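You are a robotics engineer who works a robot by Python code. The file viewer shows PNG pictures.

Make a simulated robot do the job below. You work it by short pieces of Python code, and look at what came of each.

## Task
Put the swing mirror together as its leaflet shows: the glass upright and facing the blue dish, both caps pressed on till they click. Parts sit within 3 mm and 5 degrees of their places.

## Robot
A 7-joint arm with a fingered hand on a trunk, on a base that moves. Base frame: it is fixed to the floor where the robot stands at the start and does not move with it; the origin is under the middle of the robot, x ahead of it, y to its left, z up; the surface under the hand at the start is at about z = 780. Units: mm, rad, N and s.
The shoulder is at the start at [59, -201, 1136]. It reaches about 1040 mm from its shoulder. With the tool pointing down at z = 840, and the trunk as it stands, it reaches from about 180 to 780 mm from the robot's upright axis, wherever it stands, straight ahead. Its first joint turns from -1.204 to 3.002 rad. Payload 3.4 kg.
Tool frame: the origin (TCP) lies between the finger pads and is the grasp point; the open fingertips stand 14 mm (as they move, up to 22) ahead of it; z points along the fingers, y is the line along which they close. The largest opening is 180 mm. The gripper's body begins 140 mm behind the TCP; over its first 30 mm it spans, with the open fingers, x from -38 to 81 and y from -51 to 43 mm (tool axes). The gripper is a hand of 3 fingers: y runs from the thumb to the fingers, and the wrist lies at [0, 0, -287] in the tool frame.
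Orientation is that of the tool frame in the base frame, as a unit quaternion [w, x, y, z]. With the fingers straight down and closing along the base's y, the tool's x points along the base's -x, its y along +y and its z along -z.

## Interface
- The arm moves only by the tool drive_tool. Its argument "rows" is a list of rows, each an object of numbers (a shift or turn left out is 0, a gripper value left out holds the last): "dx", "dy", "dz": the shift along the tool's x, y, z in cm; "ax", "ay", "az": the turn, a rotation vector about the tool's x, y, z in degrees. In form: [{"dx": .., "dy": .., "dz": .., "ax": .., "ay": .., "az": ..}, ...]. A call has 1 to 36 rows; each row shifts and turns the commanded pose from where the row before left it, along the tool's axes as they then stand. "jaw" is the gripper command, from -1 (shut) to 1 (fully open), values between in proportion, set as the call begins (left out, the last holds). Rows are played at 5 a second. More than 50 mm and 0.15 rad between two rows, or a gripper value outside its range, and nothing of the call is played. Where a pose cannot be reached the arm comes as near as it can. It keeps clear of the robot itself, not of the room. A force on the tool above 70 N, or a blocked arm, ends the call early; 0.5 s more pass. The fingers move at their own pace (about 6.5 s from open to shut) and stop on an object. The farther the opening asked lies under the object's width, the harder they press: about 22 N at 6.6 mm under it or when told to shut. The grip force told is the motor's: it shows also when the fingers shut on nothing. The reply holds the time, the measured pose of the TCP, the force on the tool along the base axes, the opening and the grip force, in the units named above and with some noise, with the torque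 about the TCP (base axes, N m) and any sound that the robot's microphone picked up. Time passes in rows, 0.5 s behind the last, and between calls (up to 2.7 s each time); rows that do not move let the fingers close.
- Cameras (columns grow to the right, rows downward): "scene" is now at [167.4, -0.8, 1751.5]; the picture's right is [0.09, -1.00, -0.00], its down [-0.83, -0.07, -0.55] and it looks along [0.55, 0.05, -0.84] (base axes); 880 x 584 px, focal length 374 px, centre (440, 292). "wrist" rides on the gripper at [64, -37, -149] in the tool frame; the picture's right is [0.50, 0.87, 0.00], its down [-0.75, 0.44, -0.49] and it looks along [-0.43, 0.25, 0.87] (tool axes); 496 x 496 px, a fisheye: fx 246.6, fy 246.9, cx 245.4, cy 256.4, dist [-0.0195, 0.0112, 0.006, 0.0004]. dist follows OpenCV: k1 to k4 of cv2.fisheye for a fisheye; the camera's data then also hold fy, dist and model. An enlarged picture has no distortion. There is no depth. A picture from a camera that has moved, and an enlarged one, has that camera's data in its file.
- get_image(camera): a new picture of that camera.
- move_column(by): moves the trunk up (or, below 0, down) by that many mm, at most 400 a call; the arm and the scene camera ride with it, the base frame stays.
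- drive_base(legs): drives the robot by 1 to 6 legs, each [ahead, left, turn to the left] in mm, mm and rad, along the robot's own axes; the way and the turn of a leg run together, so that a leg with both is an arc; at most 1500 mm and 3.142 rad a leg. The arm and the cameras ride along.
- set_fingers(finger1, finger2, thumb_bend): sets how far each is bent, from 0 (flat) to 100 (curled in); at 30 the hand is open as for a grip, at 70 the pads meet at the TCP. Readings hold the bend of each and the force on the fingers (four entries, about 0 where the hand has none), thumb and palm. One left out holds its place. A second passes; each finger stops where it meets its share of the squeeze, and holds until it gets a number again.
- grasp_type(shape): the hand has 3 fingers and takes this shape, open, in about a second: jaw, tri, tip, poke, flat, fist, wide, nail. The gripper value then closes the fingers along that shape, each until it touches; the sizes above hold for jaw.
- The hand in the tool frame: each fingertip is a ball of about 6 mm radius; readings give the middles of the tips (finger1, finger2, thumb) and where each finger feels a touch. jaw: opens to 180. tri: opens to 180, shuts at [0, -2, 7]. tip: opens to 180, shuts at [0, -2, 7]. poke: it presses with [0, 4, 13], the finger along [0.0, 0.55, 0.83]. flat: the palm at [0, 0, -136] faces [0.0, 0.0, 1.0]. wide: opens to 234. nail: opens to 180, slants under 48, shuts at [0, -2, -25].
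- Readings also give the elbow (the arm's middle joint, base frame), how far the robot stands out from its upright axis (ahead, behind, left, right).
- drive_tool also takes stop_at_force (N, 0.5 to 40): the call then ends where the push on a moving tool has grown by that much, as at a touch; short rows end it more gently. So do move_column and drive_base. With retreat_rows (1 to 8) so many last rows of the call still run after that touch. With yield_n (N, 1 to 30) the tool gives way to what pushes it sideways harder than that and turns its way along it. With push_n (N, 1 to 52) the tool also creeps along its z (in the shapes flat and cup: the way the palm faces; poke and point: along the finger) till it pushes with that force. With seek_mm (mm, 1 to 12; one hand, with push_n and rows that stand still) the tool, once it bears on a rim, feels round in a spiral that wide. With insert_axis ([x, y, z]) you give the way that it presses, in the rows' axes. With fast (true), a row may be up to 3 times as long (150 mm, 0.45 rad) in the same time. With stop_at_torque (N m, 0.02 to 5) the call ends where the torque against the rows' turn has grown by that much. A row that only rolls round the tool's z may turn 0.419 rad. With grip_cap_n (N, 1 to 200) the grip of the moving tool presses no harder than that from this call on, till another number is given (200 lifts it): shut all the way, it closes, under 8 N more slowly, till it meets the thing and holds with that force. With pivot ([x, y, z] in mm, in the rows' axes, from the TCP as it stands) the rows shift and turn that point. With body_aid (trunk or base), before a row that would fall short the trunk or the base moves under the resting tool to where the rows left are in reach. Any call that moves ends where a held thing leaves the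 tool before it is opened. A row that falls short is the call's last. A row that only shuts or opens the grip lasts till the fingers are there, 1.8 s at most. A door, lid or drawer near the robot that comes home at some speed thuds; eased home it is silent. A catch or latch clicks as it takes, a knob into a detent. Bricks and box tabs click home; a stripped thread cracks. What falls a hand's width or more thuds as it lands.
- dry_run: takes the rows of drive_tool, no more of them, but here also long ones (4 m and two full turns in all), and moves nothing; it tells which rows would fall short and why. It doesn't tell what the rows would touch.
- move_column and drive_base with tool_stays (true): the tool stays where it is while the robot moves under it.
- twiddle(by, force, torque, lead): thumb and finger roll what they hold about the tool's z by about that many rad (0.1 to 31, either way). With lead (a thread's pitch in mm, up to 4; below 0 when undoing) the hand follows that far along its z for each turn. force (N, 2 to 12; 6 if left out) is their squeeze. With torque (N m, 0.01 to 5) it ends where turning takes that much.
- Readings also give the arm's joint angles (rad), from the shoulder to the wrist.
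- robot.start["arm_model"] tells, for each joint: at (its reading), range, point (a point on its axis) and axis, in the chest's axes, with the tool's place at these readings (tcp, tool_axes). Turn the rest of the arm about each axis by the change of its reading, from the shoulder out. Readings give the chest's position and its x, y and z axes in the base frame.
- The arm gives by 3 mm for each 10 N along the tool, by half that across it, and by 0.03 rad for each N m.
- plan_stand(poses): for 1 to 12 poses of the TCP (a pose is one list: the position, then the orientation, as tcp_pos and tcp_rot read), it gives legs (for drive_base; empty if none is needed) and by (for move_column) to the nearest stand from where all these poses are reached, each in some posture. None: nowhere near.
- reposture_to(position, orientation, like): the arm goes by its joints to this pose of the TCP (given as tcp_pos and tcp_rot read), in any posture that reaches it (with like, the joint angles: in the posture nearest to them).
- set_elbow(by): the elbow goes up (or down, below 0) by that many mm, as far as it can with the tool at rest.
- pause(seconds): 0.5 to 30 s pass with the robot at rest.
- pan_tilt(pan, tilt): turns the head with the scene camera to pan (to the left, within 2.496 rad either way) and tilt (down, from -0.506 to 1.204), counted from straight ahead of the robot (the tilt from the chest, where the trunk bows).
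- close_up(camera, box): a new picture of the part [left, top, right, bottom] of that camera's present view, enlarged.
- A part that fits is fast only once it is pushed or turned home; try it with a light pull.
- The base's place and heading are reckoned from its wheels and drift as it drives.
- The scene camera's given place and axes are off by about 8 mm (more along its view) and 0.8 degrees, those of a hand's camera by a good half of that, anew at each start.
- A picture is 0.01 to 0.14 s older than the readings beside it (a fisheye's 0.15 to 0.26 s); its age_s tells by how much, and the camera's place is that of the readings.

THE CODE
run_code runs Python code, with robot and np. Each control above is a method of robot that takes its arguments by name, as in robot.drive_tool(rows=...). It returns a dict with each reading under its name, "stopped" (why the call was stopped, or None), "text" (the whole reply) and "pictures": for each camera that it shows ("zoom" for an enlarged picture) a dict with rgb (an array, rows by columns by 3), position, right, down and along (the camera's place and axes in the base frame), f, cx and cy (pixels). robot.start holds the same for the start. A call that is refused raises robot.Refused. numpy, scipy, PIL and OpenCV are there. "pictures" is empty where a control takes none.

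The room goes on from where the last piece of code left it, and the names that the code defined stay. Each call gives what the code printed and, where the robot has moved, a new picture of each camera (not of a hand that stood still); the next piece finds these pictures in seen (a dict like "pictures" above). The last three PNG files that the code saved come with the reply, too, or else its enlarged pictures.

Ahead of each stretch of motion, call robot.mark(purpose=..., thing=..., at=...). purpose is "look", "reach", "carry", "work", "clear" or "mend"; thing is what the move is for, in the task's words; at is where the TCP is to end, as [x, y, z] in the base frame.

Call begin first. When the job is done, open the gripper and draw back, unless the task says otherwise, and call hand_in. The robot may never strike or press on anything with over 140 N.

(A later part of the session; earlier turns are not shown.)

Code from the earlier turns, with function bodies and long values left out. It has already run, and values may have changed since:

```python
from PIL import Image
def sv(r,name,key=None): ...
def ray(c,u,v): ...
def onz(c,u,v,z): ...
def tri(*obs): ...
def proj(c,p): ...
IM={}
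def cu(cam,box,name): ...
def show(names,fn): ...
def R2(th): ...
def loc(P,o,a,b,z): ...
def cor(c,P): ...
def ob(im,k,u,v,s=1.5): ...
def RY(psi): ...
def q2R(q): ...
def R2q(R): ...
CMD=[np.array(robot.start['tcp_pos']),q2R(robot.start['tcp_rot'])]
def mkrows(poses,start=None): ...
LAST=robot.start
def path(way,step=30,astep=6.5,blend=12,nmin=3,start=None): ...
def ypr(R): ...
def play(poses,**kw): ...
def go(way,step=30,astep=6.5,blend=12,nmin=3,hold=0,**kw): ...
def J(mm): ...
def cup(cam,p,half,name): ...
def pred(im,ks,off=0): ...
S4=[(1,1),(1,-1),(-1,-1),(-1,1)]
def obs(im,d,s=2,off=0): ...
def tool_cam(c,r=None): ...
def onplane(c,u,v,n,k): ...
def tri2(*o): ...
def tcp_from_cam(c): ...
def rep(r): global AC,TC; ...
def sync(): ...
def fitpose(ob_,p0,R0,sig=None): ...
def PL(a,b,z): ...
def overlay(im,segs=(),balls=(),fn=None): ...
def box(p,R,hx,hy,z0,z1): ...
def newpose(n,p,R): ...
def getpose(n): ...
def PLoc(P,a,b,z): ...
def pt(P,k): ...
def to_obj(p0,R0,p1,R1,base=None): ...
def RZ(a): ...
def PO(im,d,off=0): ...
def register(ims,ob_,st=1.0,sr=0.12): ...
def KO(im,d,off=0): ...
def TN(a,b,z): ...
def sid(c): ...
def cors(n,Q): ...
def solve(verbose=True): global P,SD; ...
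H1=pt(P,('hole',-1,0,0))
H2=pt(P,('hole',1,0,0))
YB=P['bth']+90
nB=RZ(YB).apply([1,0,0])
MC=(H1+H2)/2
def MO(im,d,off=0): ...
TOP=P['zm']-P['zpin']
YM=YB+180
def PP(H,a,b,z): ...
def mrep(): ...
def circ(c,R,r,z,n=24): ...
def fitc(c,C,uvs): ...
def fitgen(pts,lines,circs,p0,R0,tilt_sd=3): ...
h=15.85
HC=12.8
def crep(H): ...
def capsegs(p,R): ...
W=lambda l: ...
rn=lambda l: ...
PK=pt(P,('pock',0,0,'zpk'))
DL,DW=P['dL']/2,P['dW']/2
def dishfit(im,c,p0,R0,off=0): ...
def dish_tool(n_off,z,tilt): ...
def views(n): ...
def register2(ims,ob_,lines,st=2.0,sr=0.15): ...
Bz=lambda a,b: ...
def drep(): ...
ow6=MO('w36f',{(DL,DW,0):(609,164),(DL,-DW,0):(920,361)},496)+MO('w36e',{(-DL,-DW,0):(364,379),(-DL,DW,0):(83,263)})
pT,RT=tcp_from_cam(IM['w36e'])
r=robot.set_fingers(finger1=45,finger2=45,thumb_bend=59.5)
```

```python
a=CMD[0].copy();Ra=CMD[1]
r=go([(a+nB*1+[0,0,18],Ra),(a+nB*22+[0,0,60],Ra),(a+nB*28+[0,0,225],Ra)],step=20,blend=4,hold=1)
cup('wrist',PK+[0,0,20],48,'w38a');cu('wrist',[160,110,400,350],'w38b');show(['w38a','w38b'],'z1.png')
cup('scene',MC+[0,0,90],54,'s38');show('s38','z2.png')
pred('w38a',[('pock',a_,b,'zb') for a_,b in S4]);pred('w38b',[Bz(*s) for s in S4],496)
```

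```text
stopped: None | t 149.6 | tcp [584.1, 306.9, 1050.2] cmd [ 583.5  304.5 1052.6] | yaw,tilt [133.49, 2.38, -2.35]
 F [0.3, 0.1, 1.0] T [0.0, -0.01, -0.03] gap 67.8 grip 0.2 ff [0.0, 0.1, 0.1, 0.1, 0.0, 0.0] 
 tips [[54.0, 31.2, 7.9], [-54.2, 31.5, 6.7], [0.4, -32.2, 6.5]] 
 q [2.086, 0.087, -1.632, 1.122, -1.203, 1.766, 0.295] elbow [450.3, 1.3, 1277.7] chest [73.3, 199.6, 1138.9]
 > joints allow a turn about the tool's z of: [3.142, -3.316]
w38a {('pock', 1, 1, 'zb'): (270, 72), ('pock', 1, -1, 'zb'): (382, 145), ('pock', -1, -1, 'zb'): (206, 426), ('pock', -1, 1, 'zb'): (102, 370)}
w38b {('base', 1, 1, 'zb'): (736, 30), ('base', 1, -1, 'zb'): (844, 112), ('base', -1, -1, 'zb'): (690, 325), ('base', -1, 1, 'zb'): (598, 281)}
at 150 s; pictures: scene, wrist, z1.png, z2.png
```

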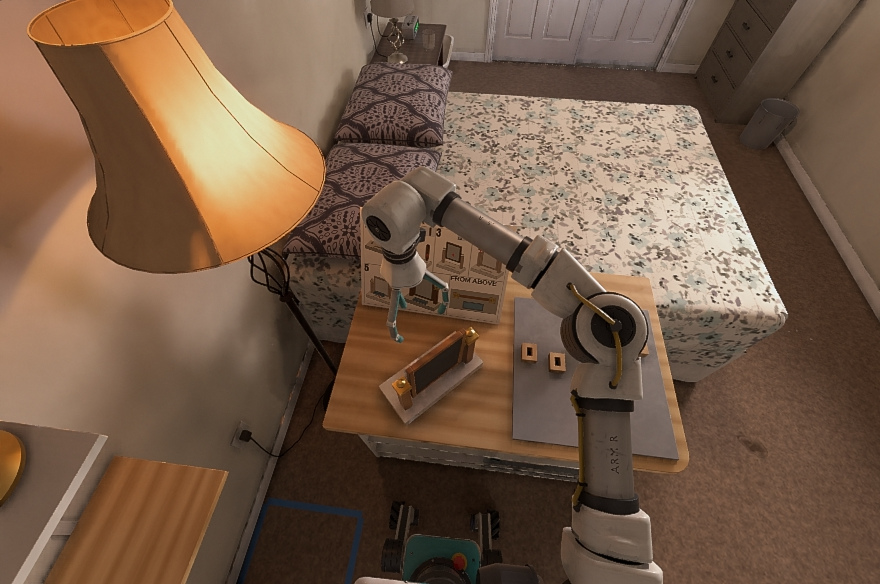

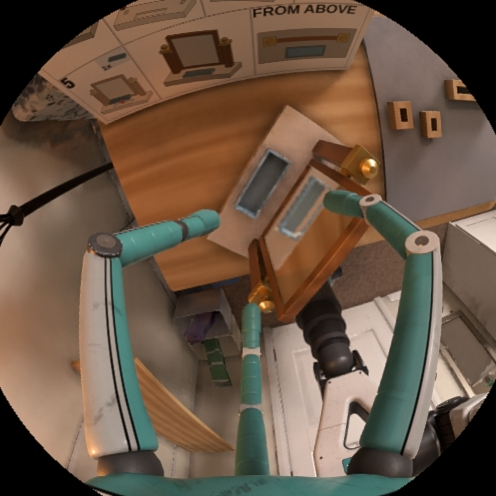

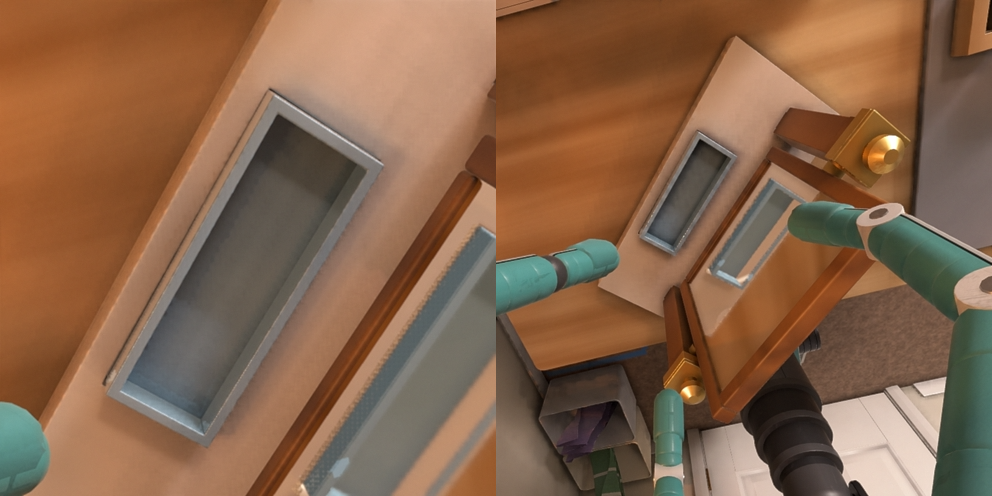

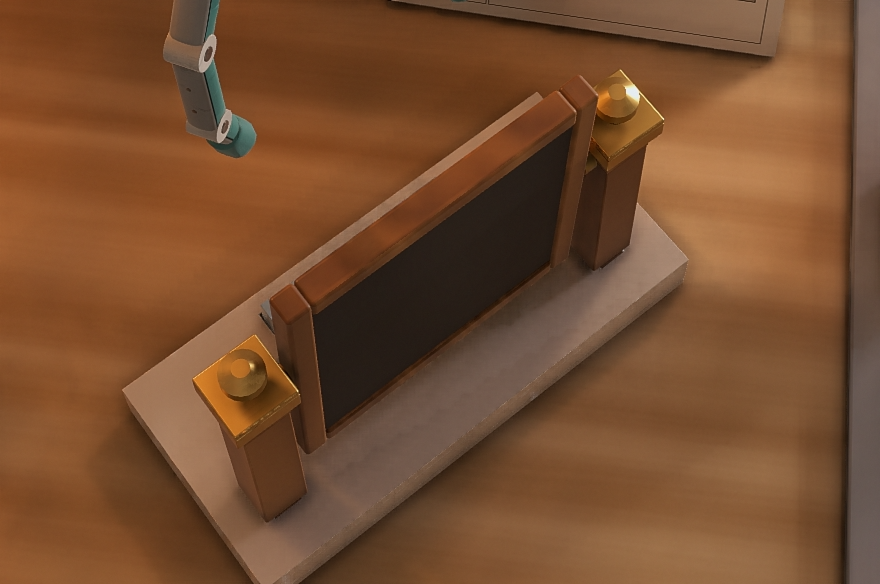

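```python
register(['s38'],KO('s38',{Bz(1,1):(537,92),Bz(-1,1):(121,391),Bz(1,-1):(689,259)}),st=2)
register(['s30'],KO('s30',{Bz(-1,1):(150,423),Bz(1,-1):(761,288)}),st=1)
register(['w38a','w38b'],KO('w38b',{Bz(1,1):(736,36),Bz(-1,1):(598,286)},496)+KO('w38a',{('pock',1,1,'zb'):(270,88),('pock',-1,1,'zb'):(102,384)}),st=3)
for nm,H,o in(('cap L',H1,[('s38',241,367),('s30',189,381),('w38b',694-496,395)]),('cap R',H2,[('s38',617,92),('s30',621,97),('w38b',892-496,158)])):
    q,e=tri2(*o);print(nm,RZ(YB).inv().apply(q-H),e)
o=MO('s38',{(-6,-80,TOP):(269,299),(6,-80,TOP):(287,324),(-6,80,TOP):(581,73),(6,80,TOP):(599,94),(6,-80,-104):(308,456)})+MO('s30',{(-6,-80,TOP):(205,306),(-6,80,TOP):(562,75),(6,80,TOP):(579,95),(6,-80,-104):(331,488),(6,80,-104):(626,283)})
pM,RM=fitpose(o,[524,246,927],RZ(YM));mrep();print('mirror tilt deg',np.degrees(RZ(YB).inv().apply(RM.apply([0,0,1]))[:2]))
register2(['w37a','w37b'],KO('w37b',{('pock',1,1,'zb'):(666,112),('pock',1,-1,'zb'):(904,262)},496)+KO('w37a',{('pock',-1,1,'zb'):(116,384)}),[])
pD,RD=fitpose(MO('w37b',{(DL,DW,0):(679,130),(DL,-DW,0):(920,281)},496)+MO('w37a',{(-DL,-DW,0):(228,453),(-DL,DW,0):(116,405)})+MO('w38a',{(DL,DW,0):(275,95),(DL,-DW,0):(384,166),(-DL,-DW,0):(206,448),(-DL,DW,0):(105,393)})+MO('s37',{(-DL,DW,0):(230,359)}),[562,282,819],RZ(YB-90));drep()
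```

```text
reg [0.28, -0.52, -0.71, -0.02, 0.0, -0.05] res [-0.2, -0.1, 0.7, -0.8, -0.4, 0.9]
reg [0.07, 0.08, -0.15, -0.0, -0.01, 0.02] res [0.7, 0.2, -0.8, -0.2]
reg [3.98, -1.36, -1.85, -0.02, -0.04, -0.0] res [0.1, 0.4, 0.1, -0.2, -0.1, -0.2, 0.0, -0.3]
cap L [  0.9  -1.  162. ] [0.3, 1.0, 0.8]
cap R [  0.1  -0.1 165.4] [0.3, 0.4, 0.0]
res [-0.2, 1.3, -0.1, -0.3, -0.7, -0.1, -0.0, -0.5, -1.0, 0.3, -0.1, -0.2, 0.7, -0.5, 0.5, 0.4, -0.6, 0.4, 1.9, -0.7]
pose [524.4 246.7 925.8] zyx [-136.32, -1.49, 1.63] axis [-0.0261, -0.0284, 0.9993]
pin-slot (n,u,z over post top) [ -0.2  -0.  -21. ] bottom [  3.9 -19.7  15.1]
pin-slot (n,u,z over post top) [  1.1  -0.  -21.5] bottom [ 5.  20.3 14.7]
mirror tilt deg [-2.2 -0.2]
reg [0.99, -0.69, -0.96, -0.01, -0.02, -0.07] res [0.9, -1.1, -1.0, 1.0, 0.1, 0.1]
res [-0.3, -0.1, -1.2, 2.5, 2.3, -0.1, -1.0, -0.4, -0.4, -0.1, 0.1, 0.3, 1.3, -0.7, 0.7, -0.4, 3.3, -1.9]
pose [562.6 282.1 819.1] zyx [-46.65, 0.98, -0.24] axis [0.0171, 0.0042, 0.9998]
bottom corners off pocket (n,u), z over base: [[0.2, -0.2, -8.7], [0.2, -0.3, -8.0], [0.0, -0.3, -7.1], [0.0, -0.2, -7.7]]
at 150 s; pictures: none, as the robot has not moved
```

```python
cup('wrist',H1+[0,0,135],26,'w39l');cup('wrist',H2+[0,0,125],36,'w39r');cup('scene',H1+[0,0,90],20,'s39l');cup('scene',H2+[0,0,90],22,'s39r')
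def asm(H): return capsegs(H+[0,0,143.6],RZ(YB))[:0]+circ(H+[0,0,143.6],RZ(YB),4,20.5)+[s for i,s in enumerate(box(H+[0,0,143.6],RZ(YB),h,h,-HC,0)) if i%3<2]+[s for i,s in enumerate(box(H,RZ(YB),12,12,0,115.8)) if i%3<2]
Image.fromarray(np.hstack([overlay('w39l',asm(H1)),overlay('w39r',asm(H2))])).save('z0.png')
for n_ in('w39l','w39r'):
    for k in('position','right','down','along'): IM[n_][k]=IM['w38a'][k]
for n_ in('s39l','s39r'):
    for k in('position','right','down','along'): IM[n_][k]=IM['s38'][k]
Image.fromarray(np.hstack([overlay('w39l',asm(H1)),overlay('w39r',asm(H2))])).save('z1.png');overlay('s39l',asm(H1),fn='z2.png');overlay('s39r',asm(H2),fn='z3.png');
```

```text
at 150 s; pictures: z1.png, z2.png, z3.png
```

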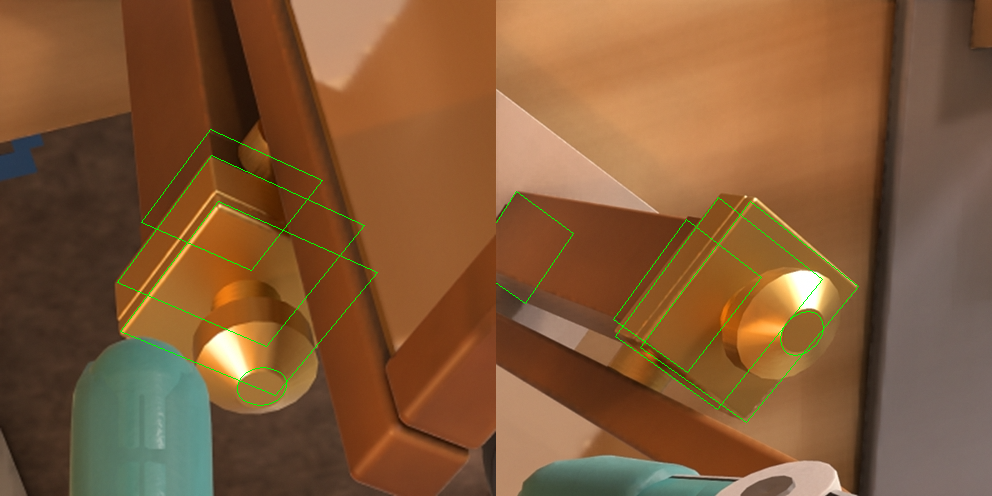

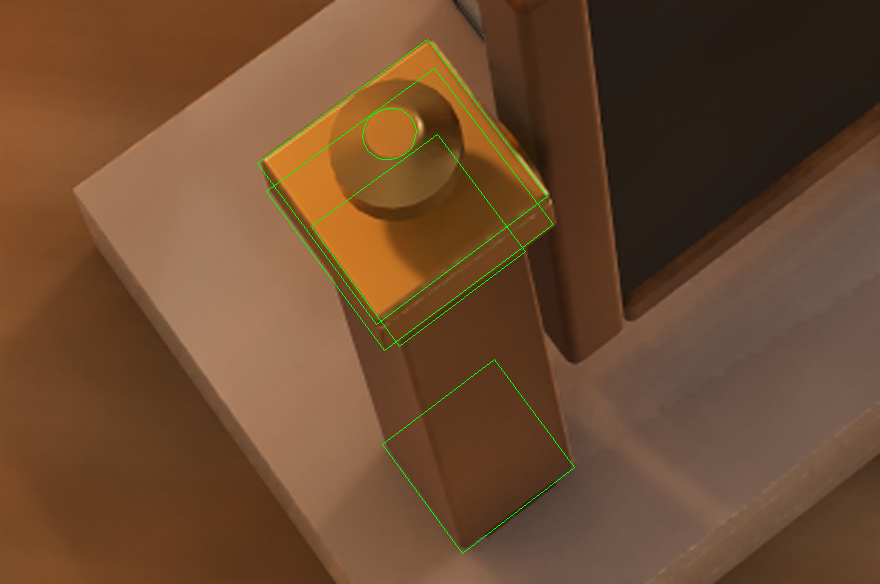

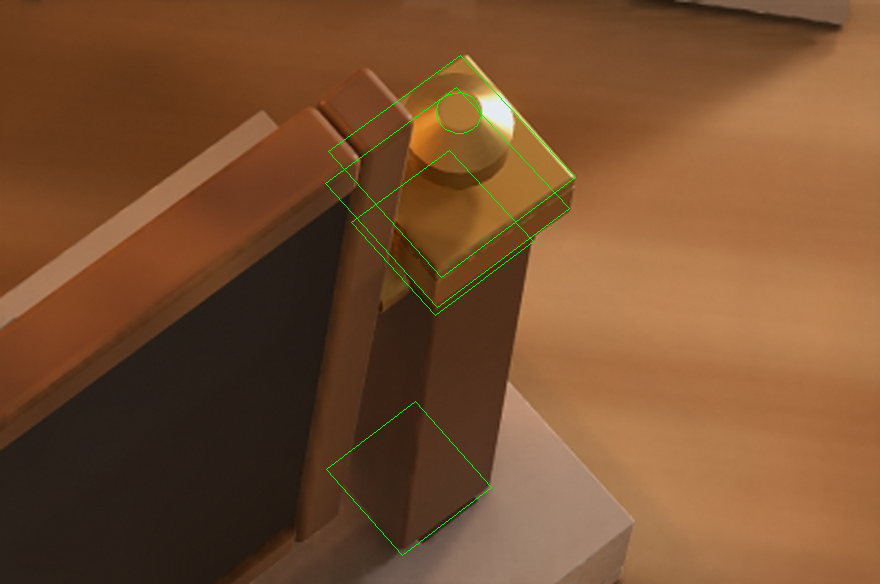

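```python
w=[([575,230,1066],RY(133)),([530,-10,1066],RY(125))]
t=robot.dry_run(rows=mkrows(w))['text'];print(t)
if t.startswith('every'):
    robot.mark(purpose='clear',thing='swing mirror',at=[530,-10,1066])
    r=go(w,step=26,blend=10,jaw=1,hold=2)
    cup('scene',MC+[0,0,90],54,'s40');show('s40','z1.png')
```

```text
every row is in reach
fingertips at the last pose, as now bent (base frame): [[539.0, -70.0, 1058.0], [475.0, 18.0, 1059.0], [559.0, 11.0, 1059.0]]
stopped: None | t 153.1 | tcp [531.7, -8.4, 1066.1] cmd [ 530.  -10. 1066.] | yaw,tilt [125.59, 0.21, -0.15]
 F [0.0, 0.5, 0.1] T [-0.02, 0.02, 0.0] gap 179.6 grip 0.0 ff [0.1, 0.0, 0.0, 0.1, 0.0, 0.0] 
 tips [[83.3, 48.2, 6.2], [-83.0, 47.5, 8.4], [-0.4, -97.4, 6.6]] 
 q [2.18, 0.892, -1.641, 1.693, -1.236, 1.836, 0.218] elbow [326.6, -280.5, 1256.1] chest [72.9, 196.0, 1136.3]
 > mean force: [-0.22, -0.21, 0.25]
 > joints allow a turn about the tool's z of: [2.793, -3.142]
at 153 s; pictures: scene, wrist, z1.png
```

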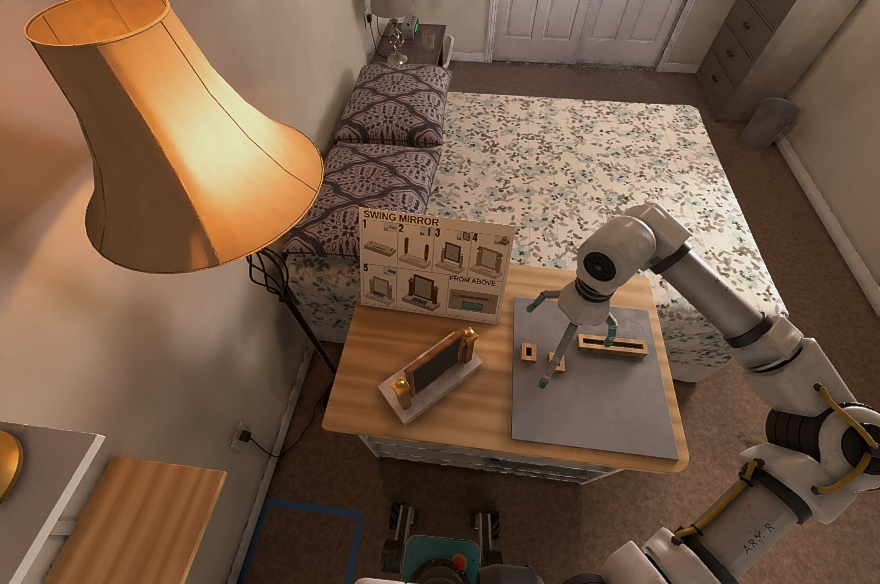

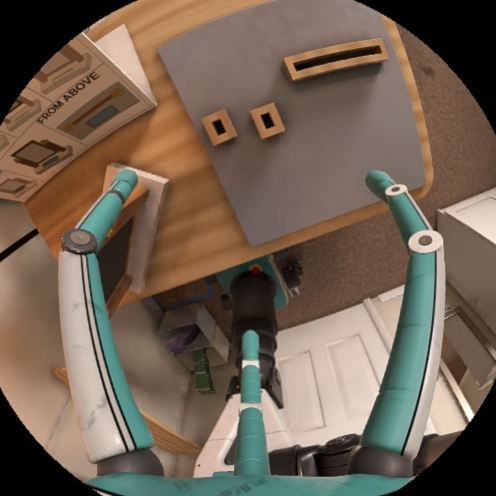

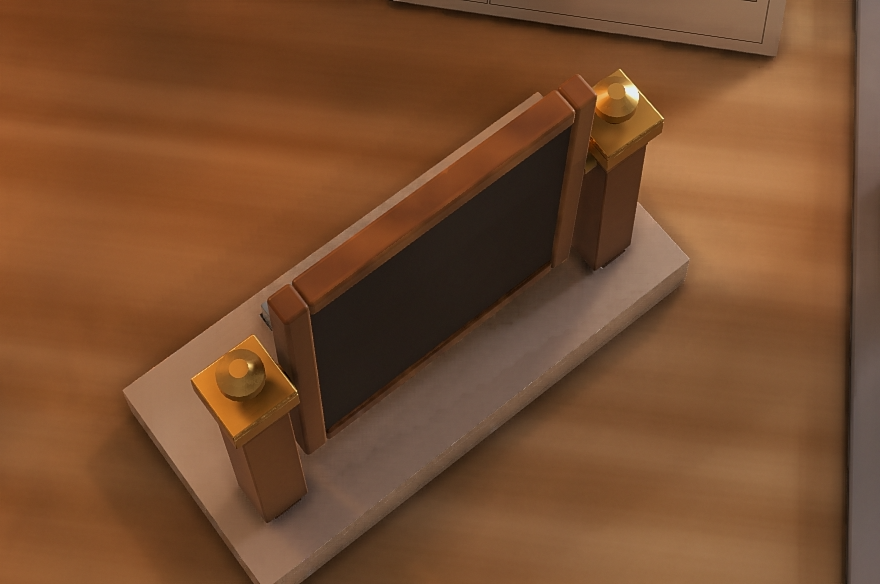

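Request:
hand_in()

```text
Handed in.
```

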